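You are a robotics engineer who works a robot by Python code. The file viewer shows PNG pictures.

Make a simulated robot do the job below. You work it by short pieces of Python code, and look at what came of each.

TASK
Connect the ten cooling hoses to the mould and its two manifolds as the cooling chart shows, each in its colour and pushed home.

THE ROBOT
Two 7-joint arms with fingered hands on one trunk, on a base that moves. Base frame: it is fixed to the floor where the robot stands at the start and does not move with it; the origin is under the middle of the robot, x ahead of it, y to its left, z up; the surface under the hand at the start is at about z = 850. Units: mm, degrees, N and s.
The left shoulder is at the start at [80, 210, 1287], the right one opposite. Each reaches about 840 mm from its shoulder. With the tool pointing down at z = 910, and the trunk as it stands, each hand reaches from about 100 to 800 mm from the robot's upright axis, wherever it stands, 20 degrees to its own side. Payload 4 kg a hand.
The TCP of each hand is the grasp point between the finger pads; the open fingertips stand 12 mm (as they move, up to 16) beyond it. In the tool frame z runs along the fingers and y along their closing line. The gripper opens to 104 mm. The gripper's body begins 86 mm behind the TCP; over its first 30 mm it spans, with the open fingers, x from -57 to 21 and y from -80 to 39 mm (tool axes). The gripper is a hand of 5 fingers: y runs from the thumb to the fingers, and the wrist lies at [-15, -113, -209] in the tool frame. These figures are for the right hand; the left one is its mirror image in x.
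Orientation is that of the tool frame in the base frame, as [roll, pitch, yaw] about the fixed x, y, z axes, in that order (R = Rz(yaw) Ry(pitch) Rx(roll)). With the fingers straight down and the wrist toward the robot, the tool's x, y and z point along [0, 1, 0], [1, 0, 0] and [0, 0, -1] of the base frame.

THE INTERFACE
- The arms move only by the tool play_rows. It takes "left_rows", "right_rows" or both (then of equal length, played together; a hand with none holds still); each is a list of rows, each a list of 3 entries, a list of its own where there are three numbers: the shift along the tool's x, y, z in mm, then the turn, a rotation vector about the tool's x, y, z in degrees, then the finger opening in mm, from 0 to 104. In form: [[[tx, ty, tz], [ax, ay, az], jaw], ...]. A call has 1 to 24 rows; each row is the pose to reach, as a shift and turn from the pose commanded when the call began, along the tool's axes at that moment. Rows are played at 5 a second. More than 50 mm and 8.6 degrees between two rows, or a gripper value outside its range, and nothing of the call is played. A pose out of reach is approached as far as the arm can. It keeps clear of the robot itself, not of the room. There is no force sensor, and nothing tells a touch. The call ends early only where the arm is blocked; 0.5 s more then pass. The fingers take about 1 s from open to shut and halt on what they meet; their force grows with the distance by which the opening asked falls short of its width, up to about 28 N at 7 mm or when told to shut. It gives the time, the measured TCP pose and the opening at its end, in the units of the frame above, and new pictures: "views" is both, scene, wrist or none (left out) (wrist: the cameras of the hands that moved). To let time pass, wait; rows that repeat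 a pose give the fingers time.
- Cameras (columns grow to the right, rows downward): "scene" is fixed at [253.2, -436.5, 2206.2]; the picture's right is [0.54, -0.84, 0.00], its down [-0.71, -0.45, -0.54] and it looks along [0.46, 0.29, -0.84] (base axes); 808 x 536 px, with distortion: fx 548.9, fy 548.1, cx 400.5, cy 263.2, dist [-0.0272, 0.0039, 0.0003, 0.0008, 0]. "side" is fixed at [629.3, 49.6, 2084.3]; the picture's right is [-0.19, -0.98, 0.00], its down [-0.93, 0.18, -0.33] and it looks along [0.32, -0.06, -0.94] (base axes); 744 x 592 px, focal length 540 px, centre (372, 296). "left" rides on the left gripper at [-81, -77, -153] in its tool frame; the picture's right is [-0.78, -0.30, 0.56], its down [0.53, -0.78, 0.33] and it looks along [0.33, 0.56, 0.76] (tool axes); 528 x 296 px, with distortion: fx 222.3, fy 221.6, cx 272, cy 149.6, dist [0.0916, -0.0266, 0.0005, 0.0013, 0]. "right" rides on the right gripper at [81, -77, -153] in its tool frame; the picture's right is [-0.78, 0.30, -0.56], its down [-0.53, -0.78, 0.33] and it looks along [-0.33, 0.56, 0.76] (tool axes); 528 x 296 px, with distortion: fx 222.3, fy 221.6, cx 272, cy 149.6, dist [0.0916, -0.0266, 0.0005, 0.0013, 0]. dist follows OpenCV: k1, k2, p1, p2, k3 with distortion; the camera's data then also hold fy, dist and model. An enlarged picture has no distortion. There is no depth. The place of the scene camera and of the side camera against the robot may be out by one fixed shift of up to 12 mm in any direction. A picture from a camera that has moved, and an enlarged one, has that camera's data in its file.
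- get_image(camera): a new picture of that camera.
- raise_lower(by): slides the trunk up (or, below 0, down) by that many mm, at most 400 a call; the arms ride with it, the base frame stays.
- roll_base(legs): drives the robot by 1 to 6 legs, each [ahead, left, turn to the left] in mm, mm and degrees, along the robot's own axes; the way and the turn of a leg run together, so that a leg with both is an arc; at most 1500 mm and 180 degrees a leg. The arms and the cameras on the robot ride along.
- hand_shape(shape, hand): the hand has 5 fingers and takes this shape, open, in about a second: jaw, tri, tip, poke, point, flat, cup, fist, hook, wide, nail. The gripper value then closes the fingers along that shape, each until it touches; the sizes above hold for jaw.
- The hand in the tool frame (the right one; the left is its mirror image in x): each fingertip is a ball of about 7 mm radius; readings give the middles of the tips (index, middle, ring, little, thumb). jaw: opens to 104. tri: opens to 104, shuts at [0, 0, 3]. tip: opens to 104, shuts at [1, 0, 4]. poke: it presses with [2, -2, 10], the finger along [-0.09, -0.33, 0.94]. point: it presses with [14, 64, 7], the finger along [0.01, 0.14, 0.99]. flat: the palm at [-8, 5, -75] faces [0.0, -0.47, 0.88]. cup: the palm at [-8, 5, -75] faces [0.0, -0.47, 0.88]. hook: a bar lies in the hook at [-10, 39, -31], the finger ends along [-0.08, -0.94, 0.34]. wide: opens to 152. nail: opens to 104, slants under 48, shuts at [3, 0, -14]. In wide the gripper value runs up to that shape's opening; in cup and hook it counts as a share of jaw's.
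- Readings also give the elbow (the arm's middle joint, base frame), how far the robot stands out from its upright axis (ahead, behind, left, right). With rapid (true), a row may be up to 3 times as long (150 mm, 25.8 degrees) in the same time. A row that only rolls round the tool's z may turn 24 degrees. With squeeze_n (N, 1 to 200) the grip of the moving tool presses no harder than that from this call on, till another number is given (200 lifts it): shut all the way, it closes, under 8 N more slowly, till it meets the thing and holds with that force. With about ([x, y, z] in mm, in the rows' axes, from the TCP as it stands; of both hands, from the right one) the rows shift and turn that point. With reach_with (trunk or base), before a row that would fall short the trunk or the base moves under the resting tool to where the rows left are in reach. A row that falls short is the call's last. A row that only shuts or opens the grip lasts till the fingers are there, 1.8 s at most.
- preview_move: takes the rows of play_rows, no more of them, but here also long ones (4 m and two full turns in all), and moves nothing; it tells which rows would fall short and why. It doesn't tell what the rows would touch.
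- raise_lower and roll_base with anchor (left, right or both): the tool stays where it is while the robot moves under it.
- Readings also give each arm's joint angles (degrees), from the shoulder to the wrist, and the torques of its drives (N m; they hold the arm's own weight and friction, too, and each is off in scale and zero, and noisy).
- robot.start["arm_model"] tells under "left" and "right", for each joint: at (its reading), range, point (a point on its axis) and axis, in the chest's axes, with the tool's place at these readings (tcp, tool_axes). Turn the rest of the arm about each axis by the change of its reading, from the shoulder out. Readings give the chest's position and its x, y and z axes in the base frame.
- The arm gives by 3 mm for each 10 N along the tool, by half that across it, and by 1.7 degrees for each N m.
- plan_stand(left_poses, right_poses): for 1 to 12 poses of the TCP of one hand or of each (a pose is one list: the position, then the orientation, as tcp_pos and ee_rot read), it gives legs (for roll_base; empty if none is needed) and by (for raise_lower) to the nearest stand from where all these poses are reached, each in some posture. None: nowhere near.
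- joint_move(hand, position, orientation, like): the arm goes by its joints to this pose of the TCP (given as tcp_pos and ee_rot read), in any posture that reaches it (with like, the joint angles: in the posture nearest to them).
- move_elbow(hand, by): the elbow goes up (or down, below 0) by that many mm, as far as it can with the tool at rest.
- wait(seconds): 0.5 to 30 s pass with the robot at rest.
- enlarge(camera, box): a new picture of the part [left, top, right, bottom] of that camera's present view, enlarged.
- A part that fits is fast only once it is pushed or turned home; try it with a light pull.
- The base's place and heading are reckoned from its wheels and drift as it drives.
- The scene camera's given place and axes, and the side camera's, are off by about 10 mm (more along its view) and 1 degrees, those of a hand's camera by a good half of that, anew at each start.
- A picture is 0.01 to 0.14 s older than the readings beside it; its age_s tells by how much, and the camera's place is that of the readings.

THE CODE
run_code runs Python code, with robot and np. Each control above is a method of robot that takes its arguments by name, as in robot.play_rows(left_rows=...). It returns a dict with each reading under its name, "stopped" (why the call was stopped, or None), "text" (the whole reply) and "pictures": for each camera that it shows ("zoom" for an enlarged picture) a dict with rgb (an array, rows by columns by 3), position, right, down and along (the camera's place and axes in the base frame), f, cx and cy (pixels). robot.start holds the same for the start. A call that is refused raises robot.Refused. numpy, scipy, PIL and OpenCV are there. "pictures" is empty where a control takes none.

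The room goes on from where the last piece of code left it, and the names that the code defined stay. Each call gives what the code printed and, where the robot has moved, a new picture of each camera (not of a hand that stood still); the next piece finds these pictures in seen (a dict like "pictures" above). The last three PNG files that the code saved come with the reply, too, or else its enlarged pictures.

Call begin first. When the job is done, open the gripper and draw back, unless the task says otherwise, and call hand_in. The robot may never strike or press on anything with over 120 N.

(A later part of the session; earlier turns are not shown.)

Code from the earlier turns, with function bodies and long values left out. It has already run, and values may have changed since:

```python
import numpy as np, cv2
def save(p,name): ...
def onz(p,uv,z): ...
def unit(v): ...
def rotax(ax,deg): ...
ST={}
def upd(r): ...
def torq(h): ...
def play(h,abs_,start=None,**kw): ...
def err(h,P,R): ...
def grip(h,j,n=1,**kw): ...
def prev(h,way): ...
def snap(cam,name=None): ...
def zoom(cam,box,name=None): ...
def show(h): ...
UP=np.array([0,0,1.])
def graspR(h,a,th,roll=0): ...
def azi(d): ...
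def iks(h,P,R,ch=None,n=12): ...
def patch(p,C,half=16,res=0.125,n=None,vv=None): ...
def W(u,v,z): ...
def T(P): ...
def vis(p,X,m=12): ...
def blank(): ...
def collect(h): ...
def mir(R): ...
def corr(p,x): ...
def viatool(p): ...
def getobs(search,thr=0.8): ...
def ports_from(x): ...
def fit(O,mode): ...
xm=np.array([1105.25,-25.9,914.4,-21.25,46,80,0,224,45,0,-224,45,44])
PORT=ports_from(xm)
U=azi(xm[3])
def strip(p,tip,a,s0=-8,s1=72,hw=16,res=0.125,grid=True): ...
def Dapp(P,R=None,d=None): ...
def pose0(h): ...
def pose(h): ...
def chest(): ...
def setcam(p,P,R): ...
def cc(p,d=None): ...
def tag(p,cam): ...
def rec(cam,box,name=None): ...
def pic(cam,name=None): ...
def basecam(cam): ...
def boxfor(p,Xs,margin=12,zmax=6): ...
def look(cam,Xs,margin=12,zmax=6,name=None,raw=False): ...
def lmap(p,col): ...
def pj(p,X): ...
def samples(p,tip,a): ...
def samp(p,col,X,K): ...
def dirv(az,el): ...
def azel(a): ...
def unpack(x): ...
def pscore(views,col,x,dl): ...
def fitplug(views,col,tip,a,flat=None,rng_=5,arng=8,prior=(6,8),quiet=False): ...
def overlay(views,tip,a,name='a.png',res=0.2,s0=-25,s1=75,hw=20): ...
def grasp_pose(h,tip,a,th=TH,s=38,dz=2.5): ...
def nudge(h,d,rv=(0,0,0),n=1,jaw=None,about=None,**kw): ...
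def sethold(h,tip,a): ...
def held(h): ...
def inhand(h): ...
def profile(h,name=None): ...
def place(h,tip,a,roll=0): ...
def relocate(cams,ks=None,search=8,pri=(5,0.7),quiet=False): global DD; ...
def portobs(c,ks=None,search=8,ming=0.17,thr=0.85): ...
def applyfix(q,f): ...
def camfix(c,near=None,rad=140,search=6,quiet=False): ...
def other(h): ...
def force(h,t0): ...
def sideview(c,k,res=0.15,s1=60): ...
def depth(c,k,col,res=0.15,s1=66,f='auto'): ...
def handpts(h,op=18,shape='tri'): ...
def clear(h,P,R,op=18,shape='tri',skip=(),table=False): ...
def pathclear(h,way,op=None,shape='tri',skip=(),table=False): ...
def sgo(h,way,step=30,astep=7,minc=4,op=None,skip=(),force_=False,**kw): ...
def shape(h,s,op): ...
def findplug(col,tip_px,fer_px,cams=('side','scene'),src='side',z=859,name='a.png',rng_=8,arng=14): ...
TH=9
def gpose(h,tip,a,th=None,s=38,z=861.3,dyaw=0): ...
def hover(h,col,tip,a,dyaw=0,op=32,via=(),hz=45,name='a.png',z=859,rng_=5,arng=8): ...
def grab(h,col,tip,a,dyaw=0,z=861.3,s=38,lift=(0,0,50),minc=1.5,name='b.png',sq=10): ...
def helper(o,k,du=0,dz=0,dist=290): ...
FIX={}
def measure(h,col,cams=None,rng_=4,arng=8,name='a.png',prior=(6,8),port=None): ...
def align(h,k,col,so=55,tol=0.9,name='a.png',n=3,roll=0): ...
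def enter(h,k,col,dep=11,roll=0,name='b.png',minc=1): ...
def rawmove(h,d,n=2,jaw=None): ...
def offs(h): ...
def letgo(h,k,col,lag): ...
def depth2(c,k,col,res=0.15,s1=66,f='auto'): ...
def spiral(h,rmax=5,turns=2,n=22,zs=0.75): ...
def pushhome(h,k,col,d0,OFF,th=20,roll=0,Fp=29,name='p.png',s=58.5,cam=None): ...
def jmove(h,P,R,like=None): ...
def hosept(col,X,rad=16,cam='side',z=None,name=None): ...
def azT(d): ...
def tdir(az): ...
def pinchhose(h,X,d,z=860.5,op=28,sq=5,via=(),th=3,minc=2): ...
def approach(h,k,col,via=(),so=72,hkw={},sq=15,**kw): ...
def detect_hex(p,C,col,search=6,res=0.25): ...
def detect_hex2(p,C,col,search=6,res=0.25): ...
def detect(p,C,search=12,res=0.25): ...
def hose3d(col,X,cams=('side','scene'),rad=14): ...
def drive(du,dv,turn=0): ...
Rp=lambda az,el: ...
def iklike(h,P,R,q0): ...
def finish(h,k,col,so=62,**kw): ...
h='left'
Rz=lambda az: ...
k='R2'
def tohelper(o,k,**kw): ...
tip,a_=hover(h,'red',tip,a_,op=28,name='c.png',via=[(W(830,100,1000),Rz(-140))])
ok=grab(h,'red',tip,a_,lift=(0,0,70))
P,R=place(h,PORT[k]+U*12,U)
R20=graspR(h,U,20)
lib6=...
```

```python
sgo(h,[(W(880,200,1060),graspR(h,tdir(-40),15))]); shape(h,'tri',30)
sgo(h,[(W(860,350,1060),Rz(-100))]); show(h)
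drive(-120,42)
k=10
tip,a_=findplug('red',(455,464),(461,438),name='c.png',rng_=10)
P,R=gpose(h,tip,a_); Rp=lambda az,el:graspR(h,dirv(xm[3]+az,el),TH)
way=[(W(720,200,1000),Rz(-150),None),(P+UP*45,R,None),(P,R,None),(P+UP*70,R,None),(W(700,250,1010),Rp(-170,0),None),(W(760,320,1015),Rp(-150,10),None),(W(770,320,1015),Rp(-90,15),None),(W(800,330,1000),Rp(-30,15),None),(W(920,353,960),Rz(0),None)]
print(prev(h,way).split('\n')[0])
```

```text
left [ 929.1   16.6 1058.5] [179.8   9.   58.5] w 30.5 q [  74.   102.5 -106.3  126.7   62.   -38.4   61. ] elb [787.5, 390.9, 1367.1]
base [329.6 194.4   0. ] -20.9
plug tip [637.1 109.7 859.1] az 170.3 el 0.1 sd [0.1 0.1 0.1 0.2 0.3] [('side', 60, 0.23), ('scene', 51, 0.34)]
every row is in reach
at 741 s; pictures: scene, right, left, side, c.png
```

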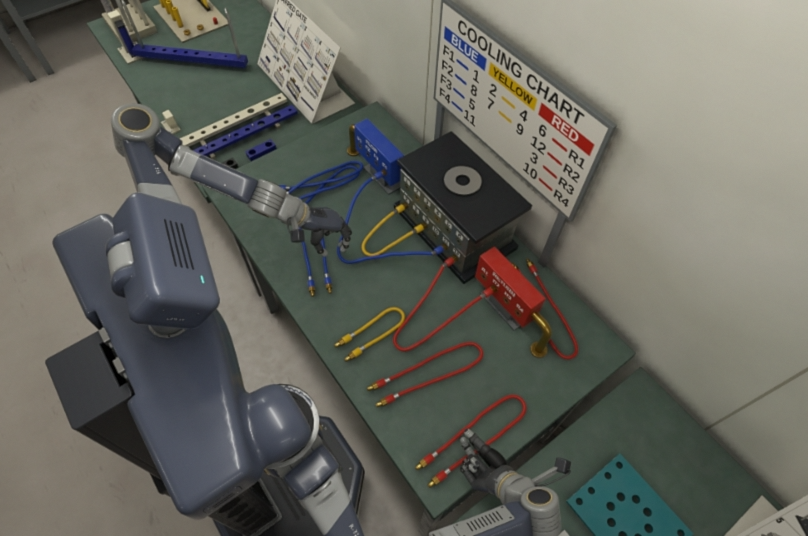

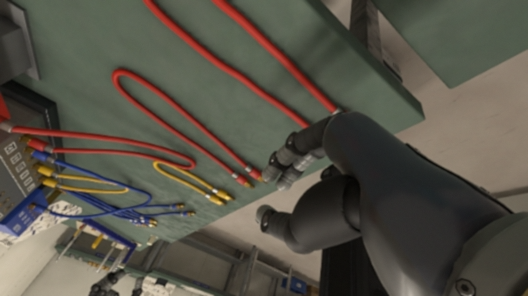

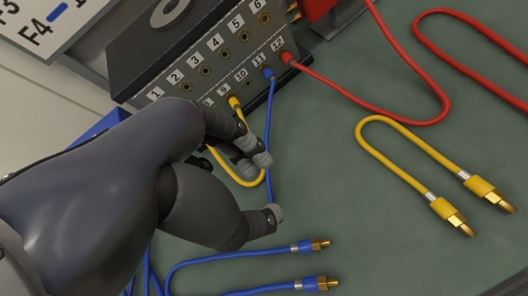

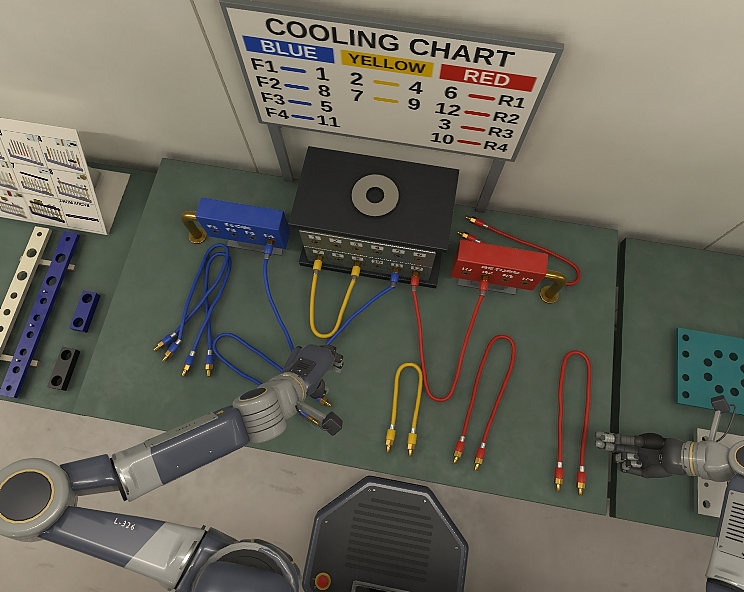

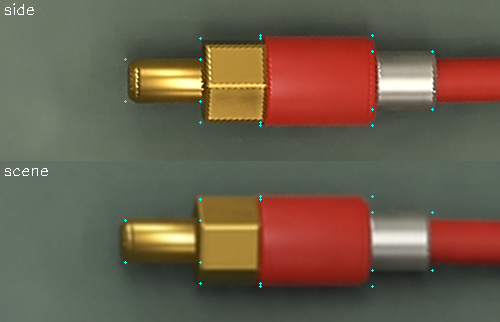

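```python
upd(robot.move_elbow(hand=h,by=-330)); show(h)
flip=[(W(715,100,1010),Rp(-185,0),None),(W(830,75,1140),Rp(-160,0),None),(W(880,70,1200),Rp(-110,10),None),(W(860,200,1200),Rp(-50,20),None),(W(790,310,1185),Rp(-15,30),None),(W(850,340,1090),Rp(0,20),None),(W(920,353,965),Rz(0),None)]
way=[(W(720,200,1000),Rz(-150),None),(P+UP*45,R,None),(P,R,None),(P+UP*70,R,None)]+flip
print(prev(h,way).split('\n')[0])
```

```text
left [ 830.1   98.9 1058.6] [179.8   9.1  58.5] w 30.5 q [ 65.8  31.8 -60.5 126.8  40.9 -97.5  15.1] elb [620.8, 348.4, 1036.3]
every row is in reach
at 744 s; pictures: scene, side
```

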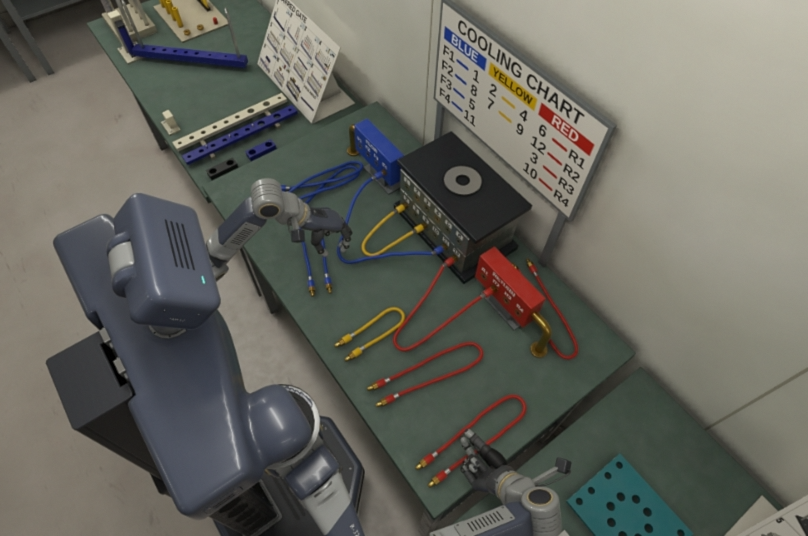

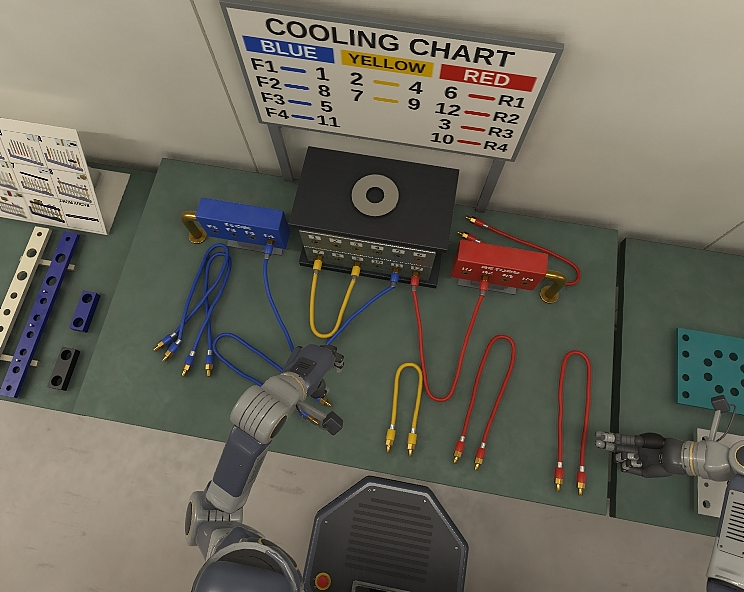

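```python
tip,a_=hover(h,'red',tip,a_,op=30,name='c.png',via=[(W(720,200,1000),Rz(-150))])
ok=grab(h,'red',tip,a_,lift=(5,0,70),z=860.6)
if ok:
    grip(h,0,2,squeeze_n=15); sgo(h,flip[:5],step=22,astep=7); print(ST[h+'_gripper_width']); show(h)
    t,a2=held(h); save(look(h,[t+a2*15,t-a2*70],margin=8),'a.png')
```

```text
plug tip [637.9 110.4 859. ] az 170.6 el 0.0 sd [0.1 0.1 0.1 0.3 0.3] [('left', 53, 0.13)]
  at [675.7 103.1 861.6] err [ 0.2  1.  -1. ]
  width 13.6 12.9 [[-8.8, 11.3, 4.0], [7.6, 13.1, 3.4], [0.5, -15.8, 2.6]]
10.9
left [ 847.6    7.2 1184.8] [179.8  39.1 143.7] w 10.9 q [-75.9  50.5  44.5 118.9 -79.6 -92.4  67.3] elb [485.6, 11.1, 1094.5]
at 763 s; pictures: scene, left, side, c.png, b.png, a.png
```

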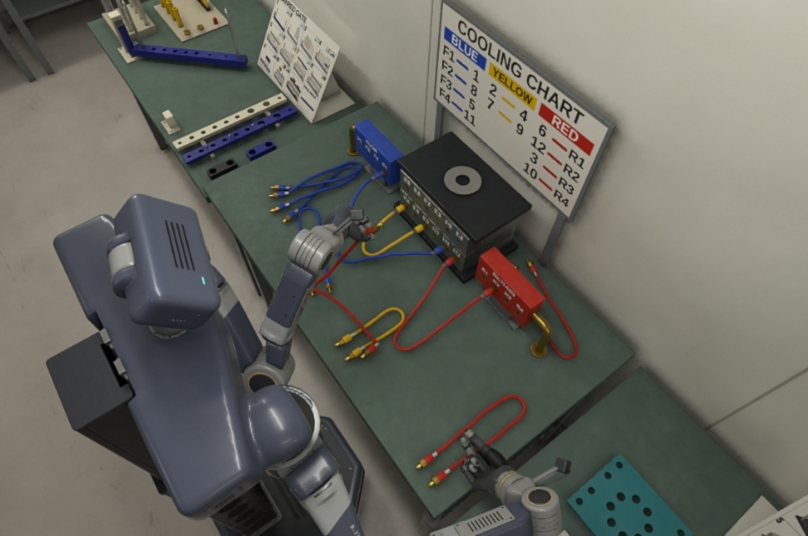

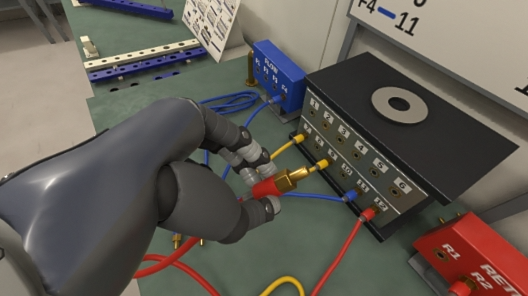

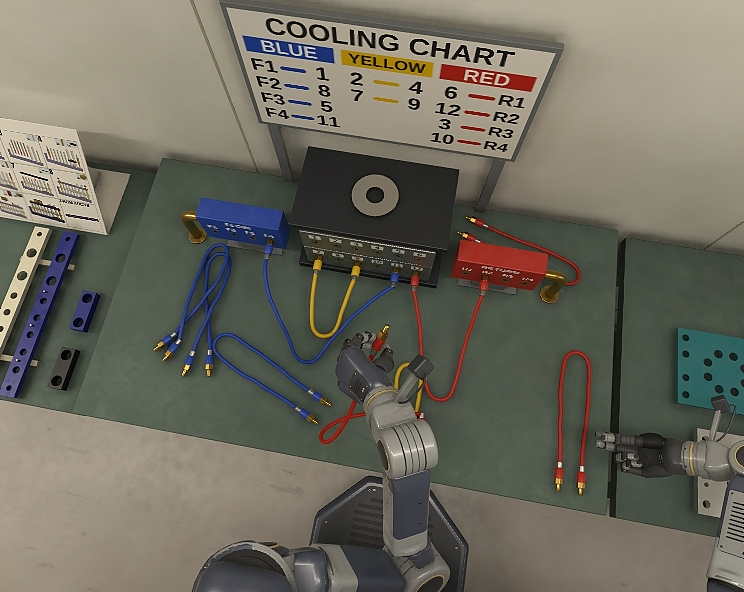

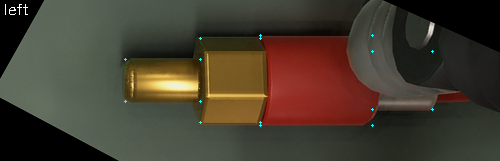

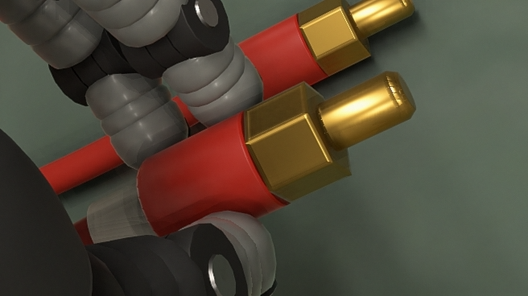

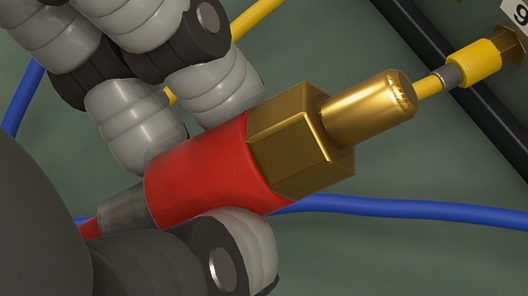

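```python
sgo(h,[(W(880,340,1120),Rp(0,20)),(W(925,353,965),Rz(0))],step=22,astep=7); print(ST[h+'_gripper_width']); show(h)
r=upd(robot.roll_base(legs=[[110,60,0]],anchor='left')); print(T(np.r_[ST['robot x, y, heading'][:2],0]),T(pose(h)[0]),ST[h+'_gripper_width']); show(h)
tohelper('right',k,dz=30,dist=290)
```

```text
11.7
left [990.8  -9.1 965.2] [-179.8    9.1  159.1] w 11.7 q [-42.8  58.   54.9  55.1 -81.1 -87.3  92.5] elb [625.1, -1.5, 1127.7]
[437. 253.   0.] [924.5 351.4 966.3] 11.6
left [989.   -7.6 966.3] [-179.8    9.1  159.1] w 11.6 q [-66.8  48.   59.6  77.3 -79.  -97.   93.4] elb [641.9, 31.6, 1091.1]
at 771 s; pictures: scene, right, left, side
```

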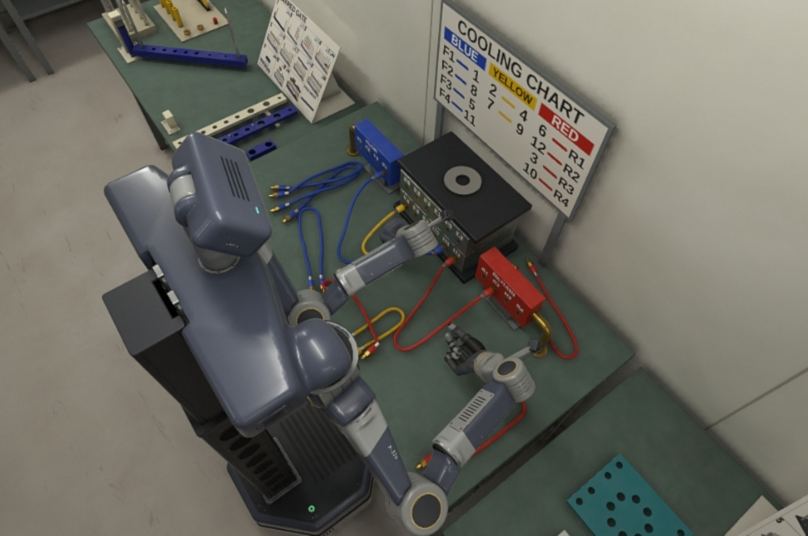

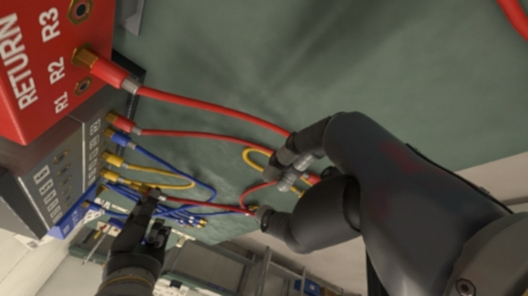

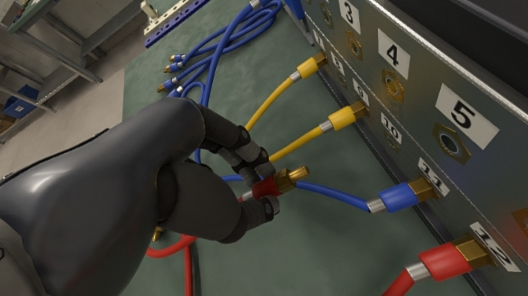

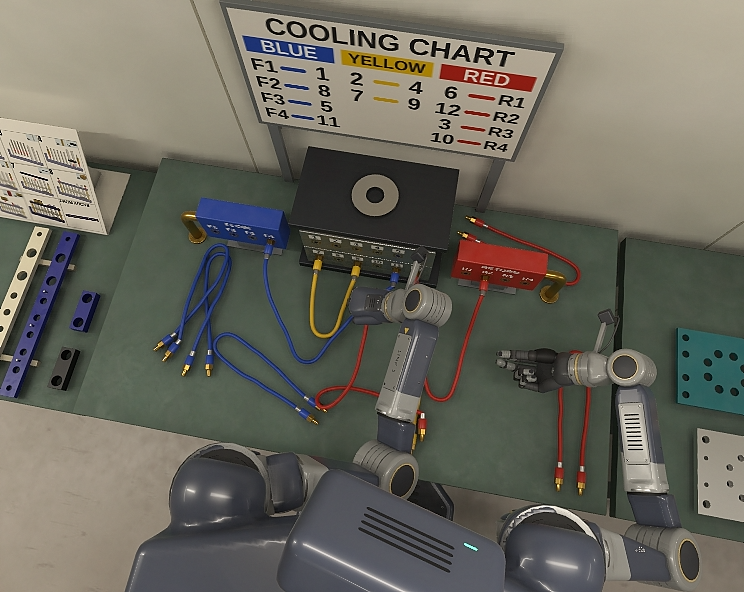

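```python
def align(h,k,col,so=55,dz=0,name='a.png',n=3,roll=0):
    for i in range(n):
        sgo(h,[place(h,PORT[k]-U*so+UP*dz,U,roll)],step=12,astep=4,minc=1)
        measure(h,col,port=k,rng_=2.5,arng=5,name=name,prior=(3,5))
        t,a=held(h); e=T(t-PORT[k]-UP*dz); ang=np.degrees(np.arccos(min(1,a@U)))
        if np.hypot(e[1],e[2])<2.0 and ang<2.5: return True
    return False
def enter(h,k,col,dep=11,roll=0,name='b.png',minc=1):
    o=other(h); t,a=held(h); dz0=(t-PORT[k])[2]
    P,R=place(h,PORT[k]-U*4,U,roll); c=clear(h,P+U*15,R); print('  clear',c)
    if c[0]<minc: raise RuntimeError('clearance')
    way=[(P,R)] if abs(dz0)<5 else [(P-U*6+UP*dz0,R),(P-U*2+UP*6,R),(P,R)]
    sgo(h,way,step=10,astep=3,minc=minc)
    t0_,a0=PORT[k]-U*4,U; f=camfix(o,PORT[k],rad=150,quiet=True); f=FIX.get(o) if f is None else f
    q=applyfix(look(o,[t0_+U*20,t0_-U*62],margin=10),f)
    t1,a1=fitplug([q],col,t0_,a0,rng_=1.5,arng=3,prior=(1.5,2)); nn=unit(np.cross(U,t0_-q['position'])); e=(t1-PORT[k])@nn
    ims=[strip(q,PORT[k],U,-10,66,13,0.15)]
    dz=-e/nn[2]; gap=(PORT[k]-t1)@U; print('  gap %.1f dz %.1f'%(gap,dz))
    if abs(dz)>3: save(ims[0],name); raise RuntimeError('height off')
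    if abs(dz)>0.5: nudge(h,UP*dz)
    t0=torq(h); p0=pose(h)[0]; tot=0; log=[]
    for dd in (gap+3,4,3,2,2,2):
        rawmove(h,U*dd); tot+=dd; F=force(h,t0); adv=(pose(h)[0]-p0)@U; log.append((round(float(tot),1),round(float(adv),1),round(F[0]),round(F[1]),round(F[2])))
        if F[0]>13 or adv>gap+dep+2.5: break
    d,im=depth(o,k,col); d2,_=depth2(o,k,col); ims.append(im); print('  enter',log,'depth %.1f %.1f'%(d,d2)); save(np.vstack(ims),name)
    return d,tot-adv
def finish(h,k,col,so=62,dz=0,**kw):
    if not align(h,k,col,so=so,dz=dz): print('not aligned'); return None
    d,lag=enter(h,k,col)
    if d<7: print('NOT ENTERED',d,lag); return None
    OFF=offs(h); d=letgo(h,k,col,lag)
    if d<6: print('SLIPPED BACK'); return None
    return pushhome(h,k,col,d,OFF,**kw)
FIX.clear(); measure(h,'red',port=k,arng=12,rng_=5)
if align(h,k,'red',so=65,dz=40): d,lag=enter(h,k,'red')
```

```text
fix left [ 2.2 -3.6  0.1] [-0.06, -0.02, -0.03] [(5, 0.85)] res 0.02
  fix right [ 1.  -0.7 -1.2] [-0.12, 0.04, -0.11] [(6, 0.93)] res 0.02
plug tip [967.4 342.1 964.7] az -3.8 el 7.0 sd [0.1 0.1 0.2 0.5 0.7] [('left', 46, 0.13), ('right', 23, 0.1)]
   sleeve mid in tool [-3.9 -4.3  5.6] tilt 2.1 yaw -4.2 w 11.7
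   tip-port [-72.1 -11.3  50.3]
  fix left no ports
  fix right [ 0.9 -0.6 -1. ] [-0.1, 0.04, -0.11] [(6, 0.93)] res 0.02
plug tip [974.5 354.3 954.3] az 0.2 el -0.2 sd [0.1 0.1 0.2 0.4 0.5] [('left', 46, 0.14), ('right', 34, 0.12)]
   sleeve mid in tool [-4.5 -4.5  6.8] tilt 2.2 yaw -4.2 w 11.7
   tip-port [-65.    0.8  39.9]
  clear (2.7, 9)
plug tip [1035.2  350.8  915.7] az -8.0 el 2.1 sd [1.3 1.8 1.  0.  0.5] [('right', 31, 0.11)]
  gap 4.3 dz -0.1
  enter [(7.3, 5.8, 4, 0, 1), (11.3, 7.5, 10, -3, 2), (14.3, 10.5, 13, -2, 3), (16.3, 17.7, -1, 0, 2), (18.3, 19.8, 0, 0, 2)] depth 59.5 36.3
at 779 s; pictures: scene, left, side, a.png, b.png
```

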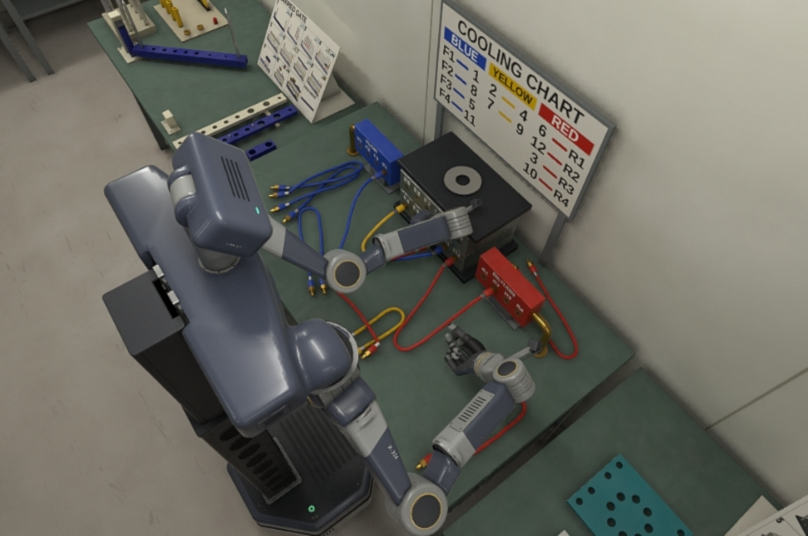

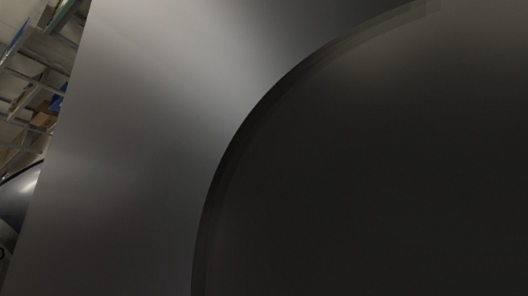

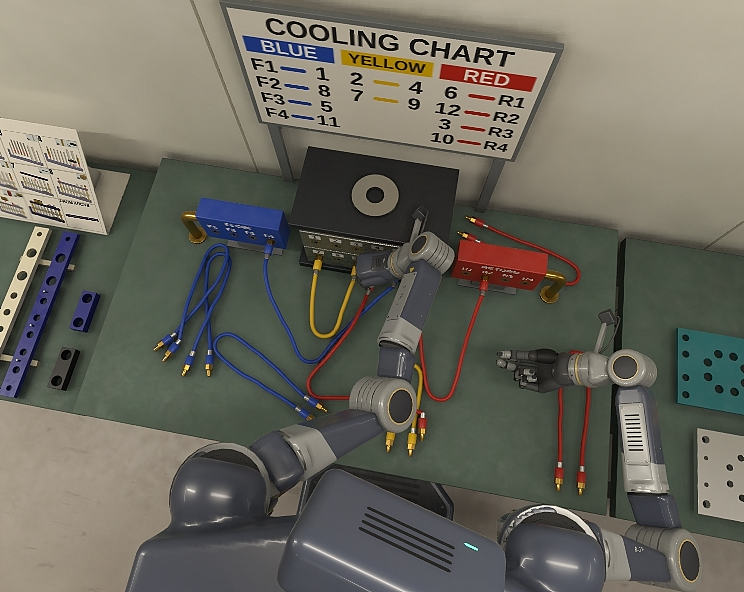

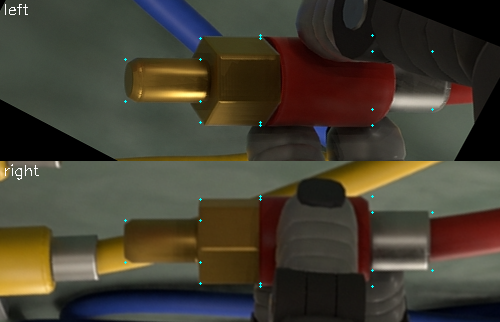

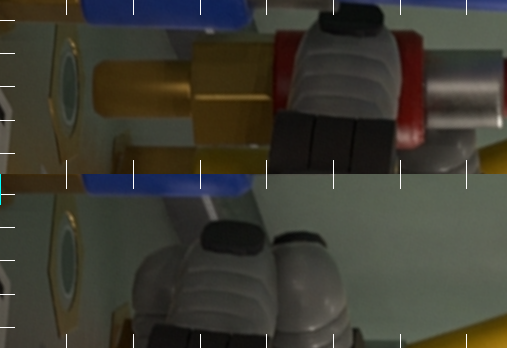

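```python
nudge(h,W(-25,0,25),n=3); sgo(h,[(W(900,380,1000),Rz(-20),30)])
sgo(h,[(W(860,560,1040),Rz(-60))])
save(rec('side',[290,245,430,355]),'a.png'); save(rec('scene',[345,195,480,285]),'b.png')
```

```text
at 784 s; pictures: scene, left, side, a.png, b.png
```

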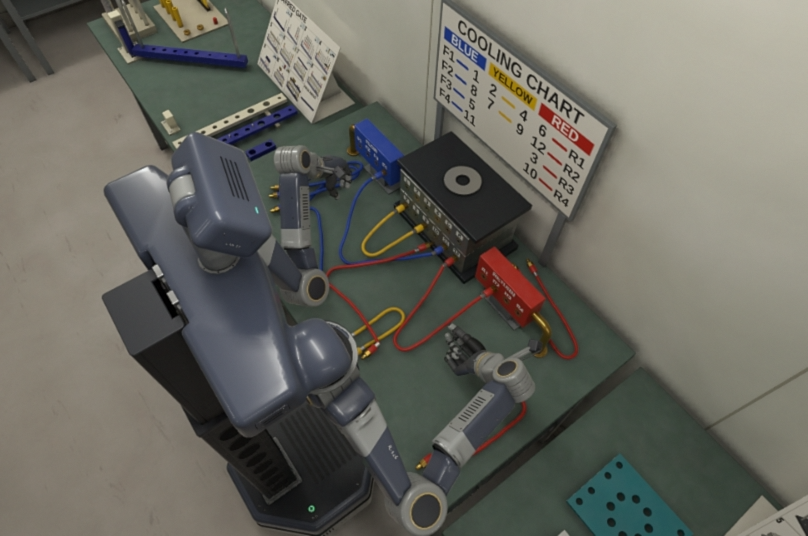

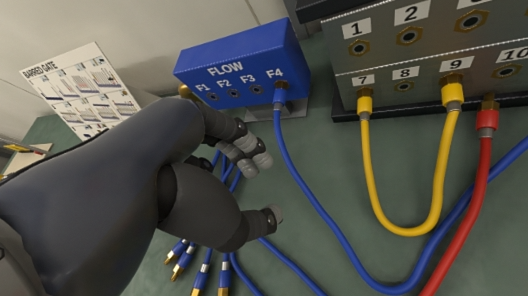

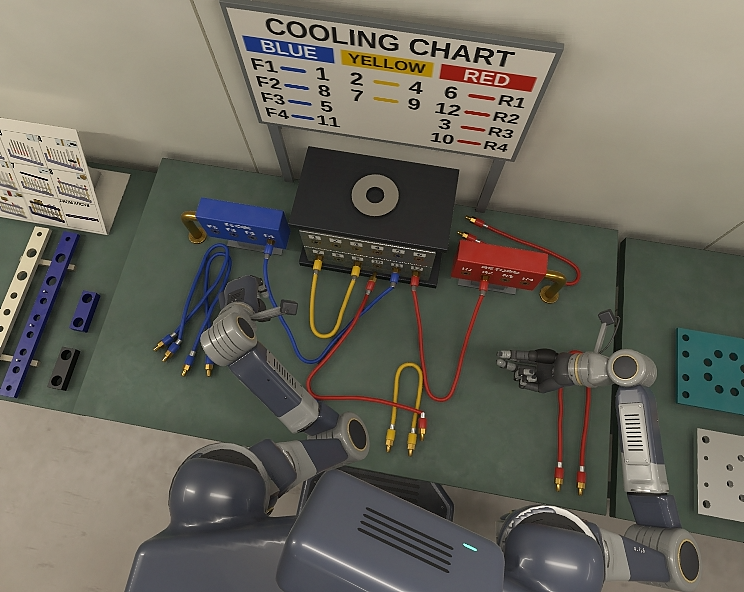

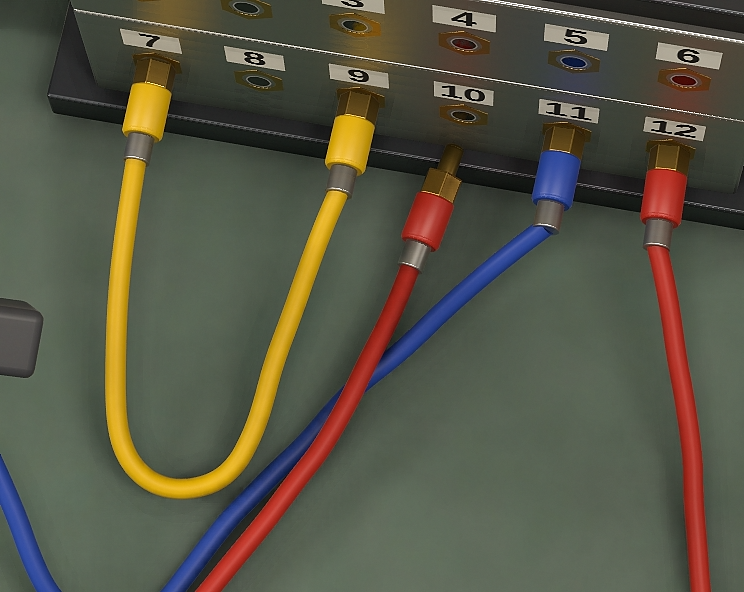

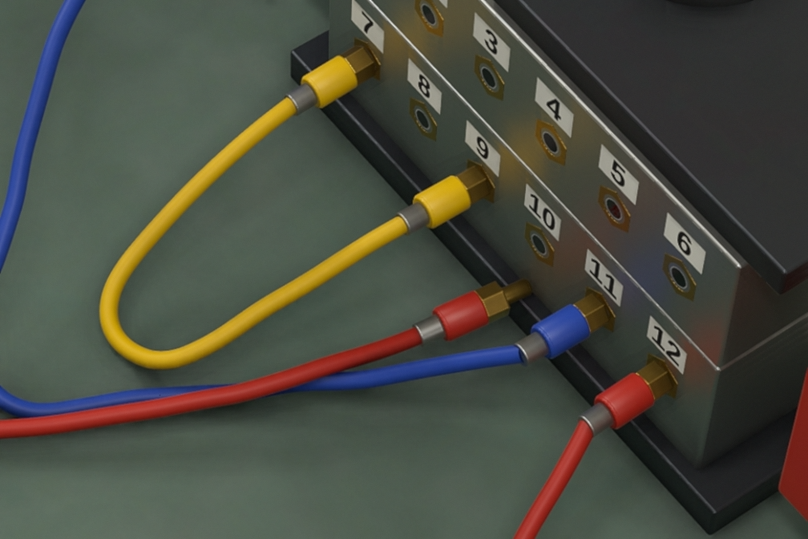

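```python
import io,contextlib
def q3(col,X,**kw):
    with contextlib.redirect_stdout(io.StringIO()): X,d=hose3d(col,X,**kw)
    return X,d
zs=cc(rec('side',[290,245,430,355]))
for uv in[(395,305),(372,355),(340,415),(290,490),(230,560)]:
    X,d=q3('red',onz(zs,uv,885),rad=11); print('red',T(X),round(azT(d)))
for uv in[(480,278),(420,335),(300,440),(230,520)]:
    try: X,d=q3('blue',onz(zs,uv,885),rad=11); print('blue',T(X),round(azT(d)))
    except Exception as e: print(e)
for uv in[(300,290),(265,400)]:
    X,d=q3('yellow',onz(zs,uv,890),rad=11); print('yellow',T(X),round(azT(d)))
t=onz(zs,(455,148),876); f=onz(zs,(415,255),882); a0=unit(t-f)
vs=[look(c,[t+a0*15,t-a0*70],margin=6) for c in('side','scene')]
tB,aB=fitplug(vs,'red',t,a0,rng_=8,arng=12,prior=(8,10)); overlay(vs,tB,aB,'b.png',hw=20);
```

```text
red [957.5 370.7 874.4] 167
red [933.7 376.5 875.4] 164
red [904.  384.8 874.6] 162
red [868.1 401.1 871.1] 155
red [833.1 419.6 867.3] 152
blue [975.1 332.4 895.2] 142
blue [947.6 358.3 874.7] 145
no hose
blue [852.  425.9 860.2] 152
yellow [955.  409.8 897.9] 173
yellow [903.1 418.3 879.6] 175
plug tip [1039.4  357.   875.5] az -9.2 el 1.6 sd [0.2 0.1 0.3 0.3 0.9] [('side', 46, 0.16), ('scene', 52, 0.24)]
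at 784 s; pictures: b.png
```

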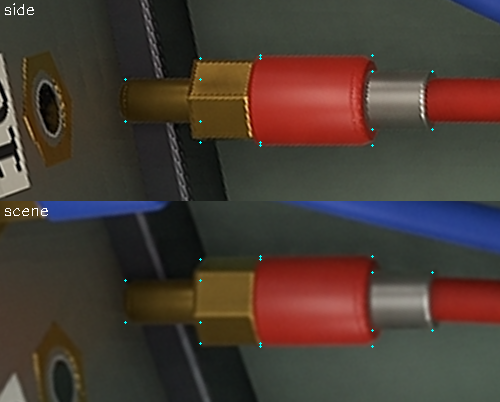

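```python
X,d=q3('red',W(845,413,868.5),rad=11)
if d@U<0: d=-d
print(T(X),azT(d))
pinchhose(h,X,d,z=X[2]+1.5,op=17,sq=8,via=[(W(850,470,980),Rz(-40))])
p,R=pose(h)
nudge(h,-d*25+UP*25,n=4); save(rec('scene',[320,215,455,305]),'a.png')
sgo(h,[(p-d*85+UP*60,R),(W(765,405,915),rotax(UP,-25)@R),(W(765,395,885),rotax(UP,-25)@R)],step=10,astep=5); print(ST[h+'_gripper_width'],ST[h+'_fingertips'])
```

```text
[844.9 412.9 869. ] -27.770788881958225
  hose width 0.1 [[-9.7, 2.0, 3.7], [8.1, 5.1, 4.7], [0.6, -17.1, 4.5]] [847.1 412.8 871.4]
Traceback (most recent call last):
  File "code105", line 8, in <module>
    sgo(h,[(p-d*85+UP*60,R),(W(765,405,915),rotax(UP,-25)@R),(W(765,395,885),rotax(UP,-25)@R)],step=10,astep=5); print(ST[h+'_gripper_width'],ST[h+'_fingertips'])
    ~~~^^^^^^^^^^^^^^^^^^^^^^^^^^^^^^^^^^^^^^^^^^^^^^^^^^^^^^^^^^^^^^^^^^^^^^^^^^^^^^^^^^^^^^^^^^^^^^^^^^^^^^^^
RuntimeError: reach: left hand would fall short: row 2 (row 2: the arm would meet the robot's body; short by 5.0 mm and 2.0 degrees; another posture of the arm reaches the last pose; with reach_with the robot looks for a place from which the rows are in reach)
at 791 s; pictures: scene, left, side, a.png
```

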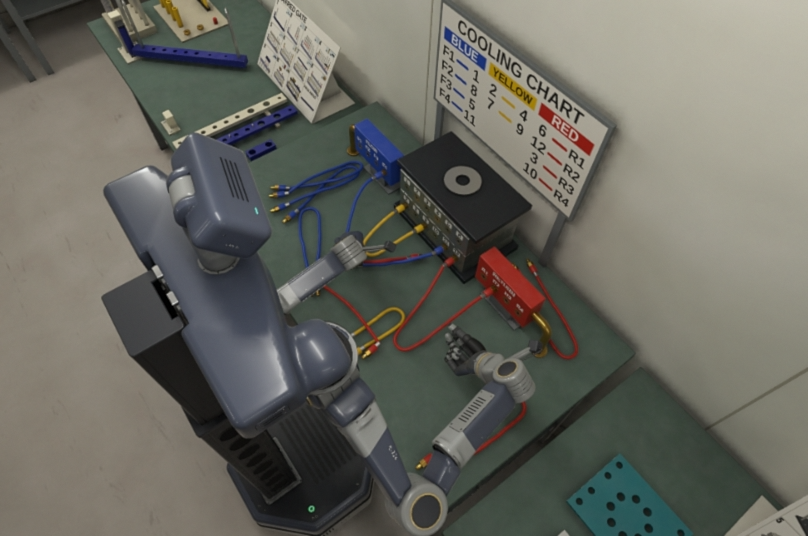

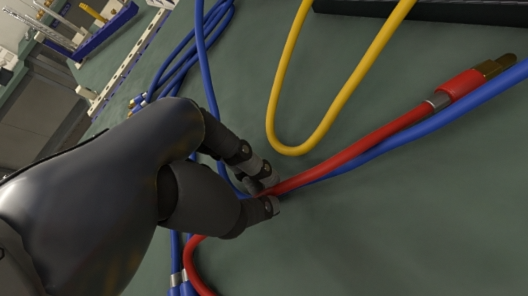

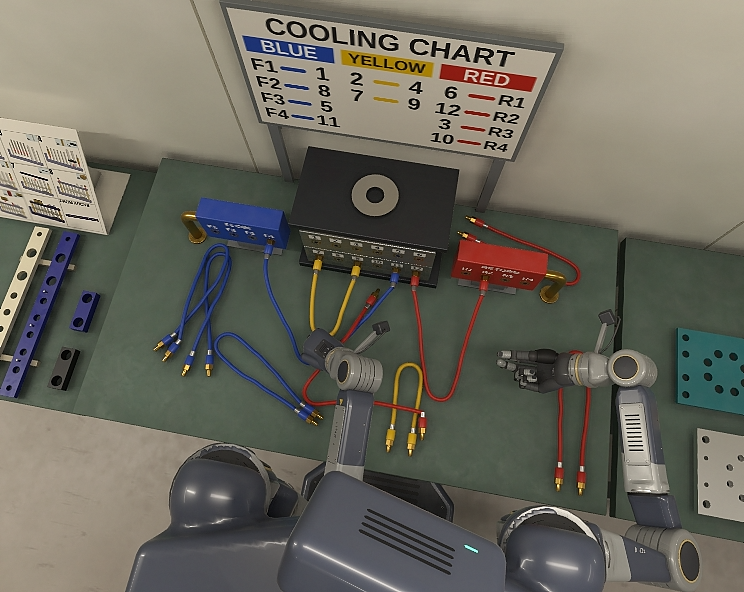

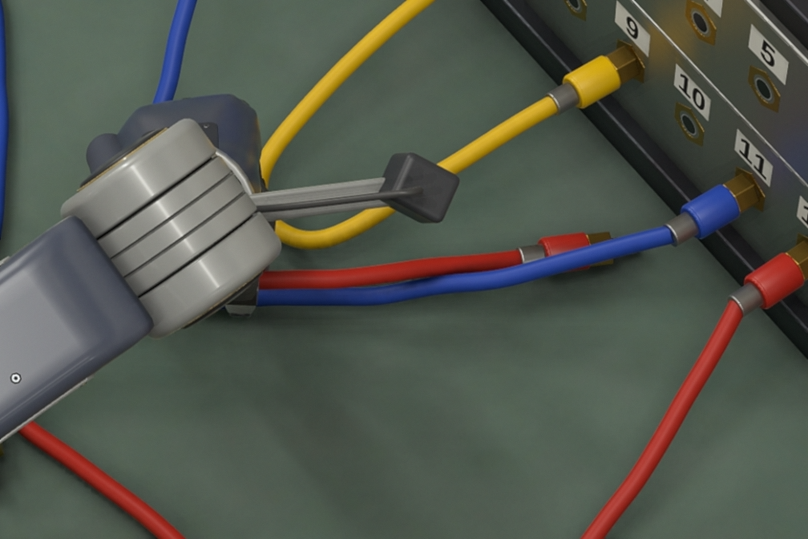

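```python
import inspect, glob, os
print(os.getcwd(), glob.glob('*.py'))
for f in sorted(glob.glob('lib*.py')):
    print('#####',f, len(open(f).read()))
try:
    show()
except Exception as e: print(e)
for c in ['scene','side','left']:
    robot.get_image(camera=c)
```

```text
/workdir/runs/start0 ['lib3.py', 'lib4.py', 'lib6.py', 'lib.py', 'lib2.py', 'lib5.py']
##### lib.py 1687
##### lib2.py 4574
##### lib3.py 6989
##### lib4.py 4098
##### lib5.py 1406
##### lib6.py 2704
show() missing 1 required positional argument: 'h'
at 791 s; pictures: none, as the robot has not moved
```

```python
show('left'); show('right'); print({k:v for k,v in ST.items() if 'base' in k})
save(snap('side'),'s1.png')
q=rec('side',[150,220,560,546],'s2.png')
save(snap('left'),'s3.png')
```

```text
left [922.3  98.9 896.5] [179.8   3.4 131.3] w 0.1 q [-107.    31.5  101.9  106.5  -62.1  -76.9   63.1] elb [535.7, 132.4, 1045.4]
right [ 816.9 -249.4 1016.4] [-95.1   0.1 -21.2] w 21.0 q [ 80.1  55.4 -88.3  90.6 102.5 -83.9  98. ] elb [431.5, -384.0, 1129.1]
{}
at 791 s; pictures: s1.png, s2.png, s3.png
```

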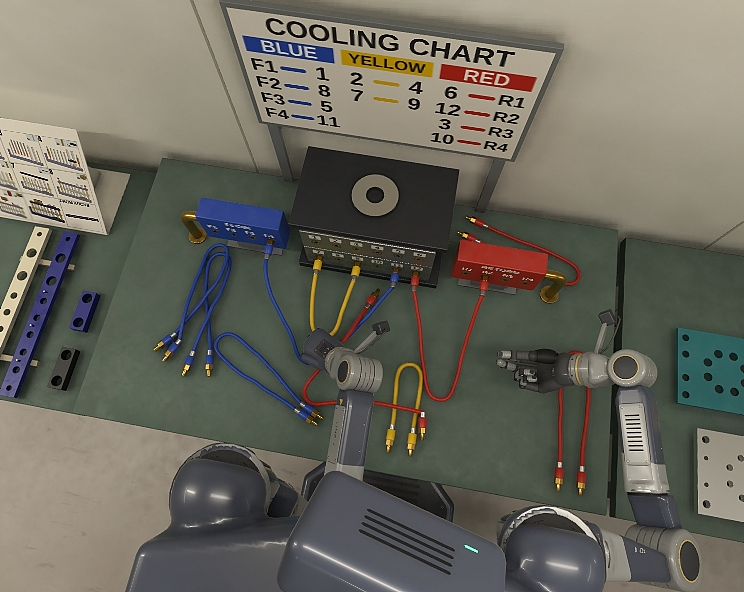

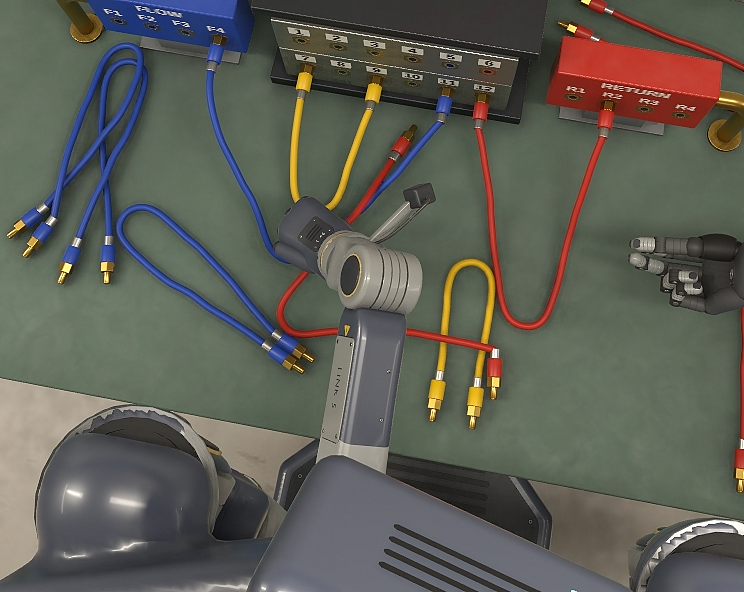

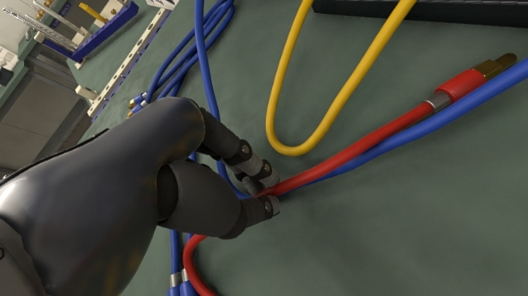

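```python
h='left'
p1,R1=pose(h)
sgo(h,[(p1+W(-8,0,22),R1)],step=10)
print(T(pose(h)[0]))
rec('left',[180,100,400,224],'s1.png')
```

```text
[815.8 425.9 917.2]
at 792 s; pictures: scene, left, side, s1.png
```

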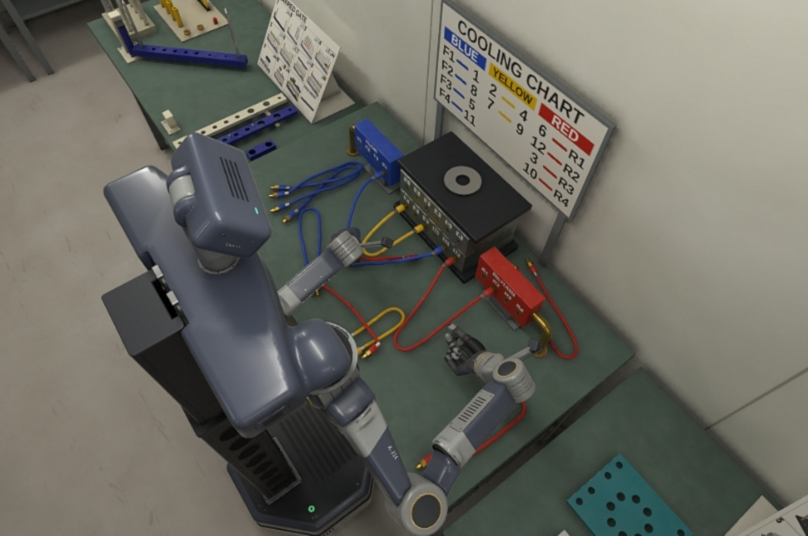

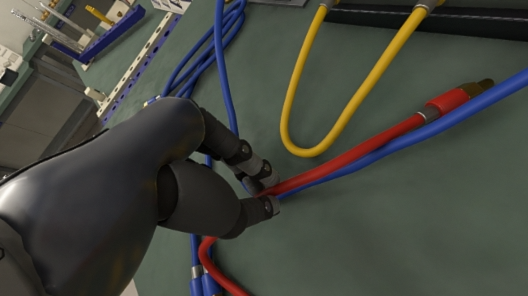

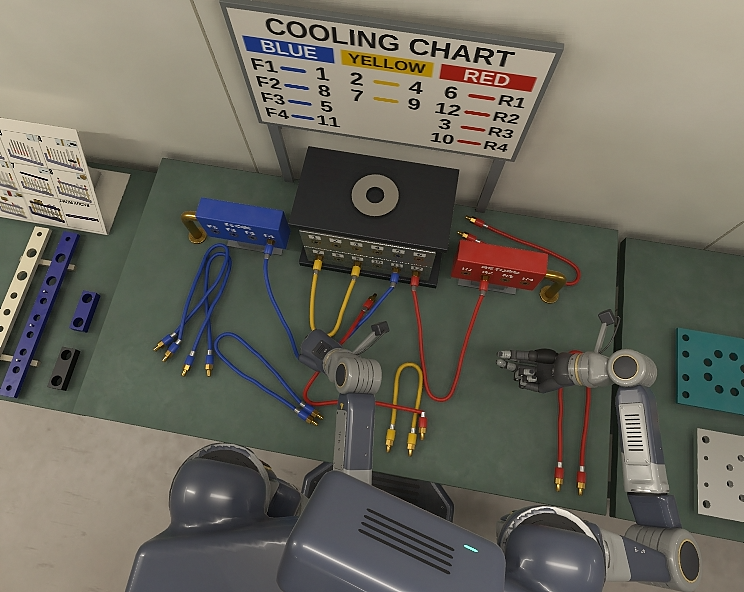

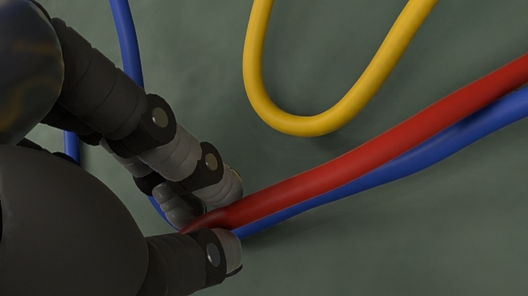

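```python
p1,R1=pose(h)
print(vis(basecam('right'),p1), [ST['left_fingertips'][i] for i in range(5)])
save(snap('right'),'s1.png')
save(look('scene',[p1+W(80,80,0),p1-W(80,80,60)],margin=4),'s2.png')
if vis(basecam('right'),p1): save(look('right',[p1+W(60,0,30),p1-W(60,0,60)],margin=4),'s3.png')
```

```text
True [[-8.8, 3.8, 5.2], [8.1, 5.1, 4.7], [25.5, -5.2, -65.4], [37.4, -5.7, -71.0], [-0.3, -14.9, 3.9]]
at 793 s; pictures: s1.png, s2.png, s3.png
```

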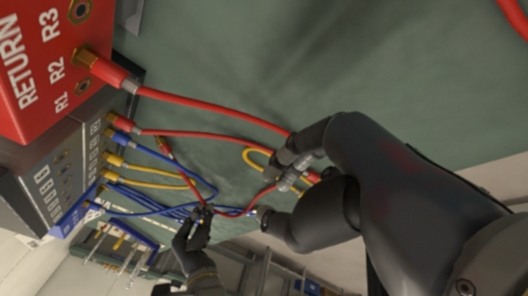

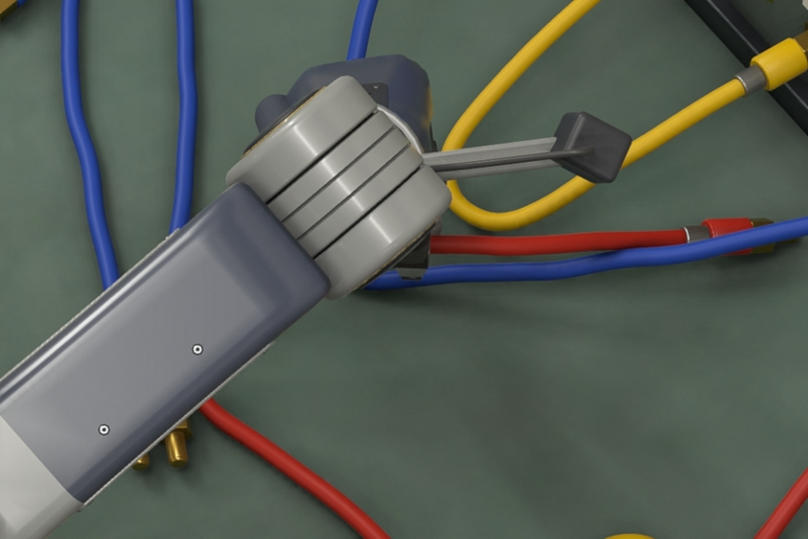

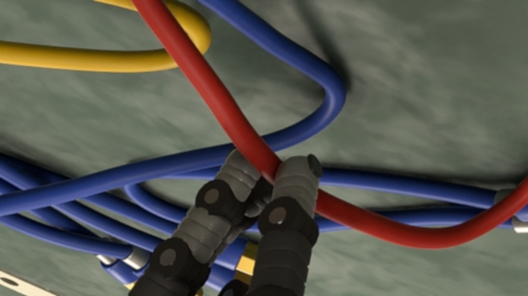

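```python
h='left'
r=upd(robot.roll_base(legs=[[-70,0,0]],anchor='left')); print(T(Dapp(np.r_[ST['robot x, y, heading'][:2],0])),T(pose(h)[0]))
p1,R1=pose(h)
sgo(h,[(W(790,432,960),R1),(W(780,425,1000),R1)],step=10)
print(T(pose(h)[0]), ST['left_fingertips'])
save(snap('right'),'s1.png')
```

```text
[366.4 252.5   0. ] [816.  426.3 917.1]
[ 779.9  425.1 1001. ] [[-8.8, 3.8, 5.2], [8.1, 5.1, 4.7], [25.5, -5.2, -65.4], [37.4, -5.7, -71.0], [-0.3, -14.9, 3.9]]
at 798 s; pictures: scene, right, left, side, s1.png
```

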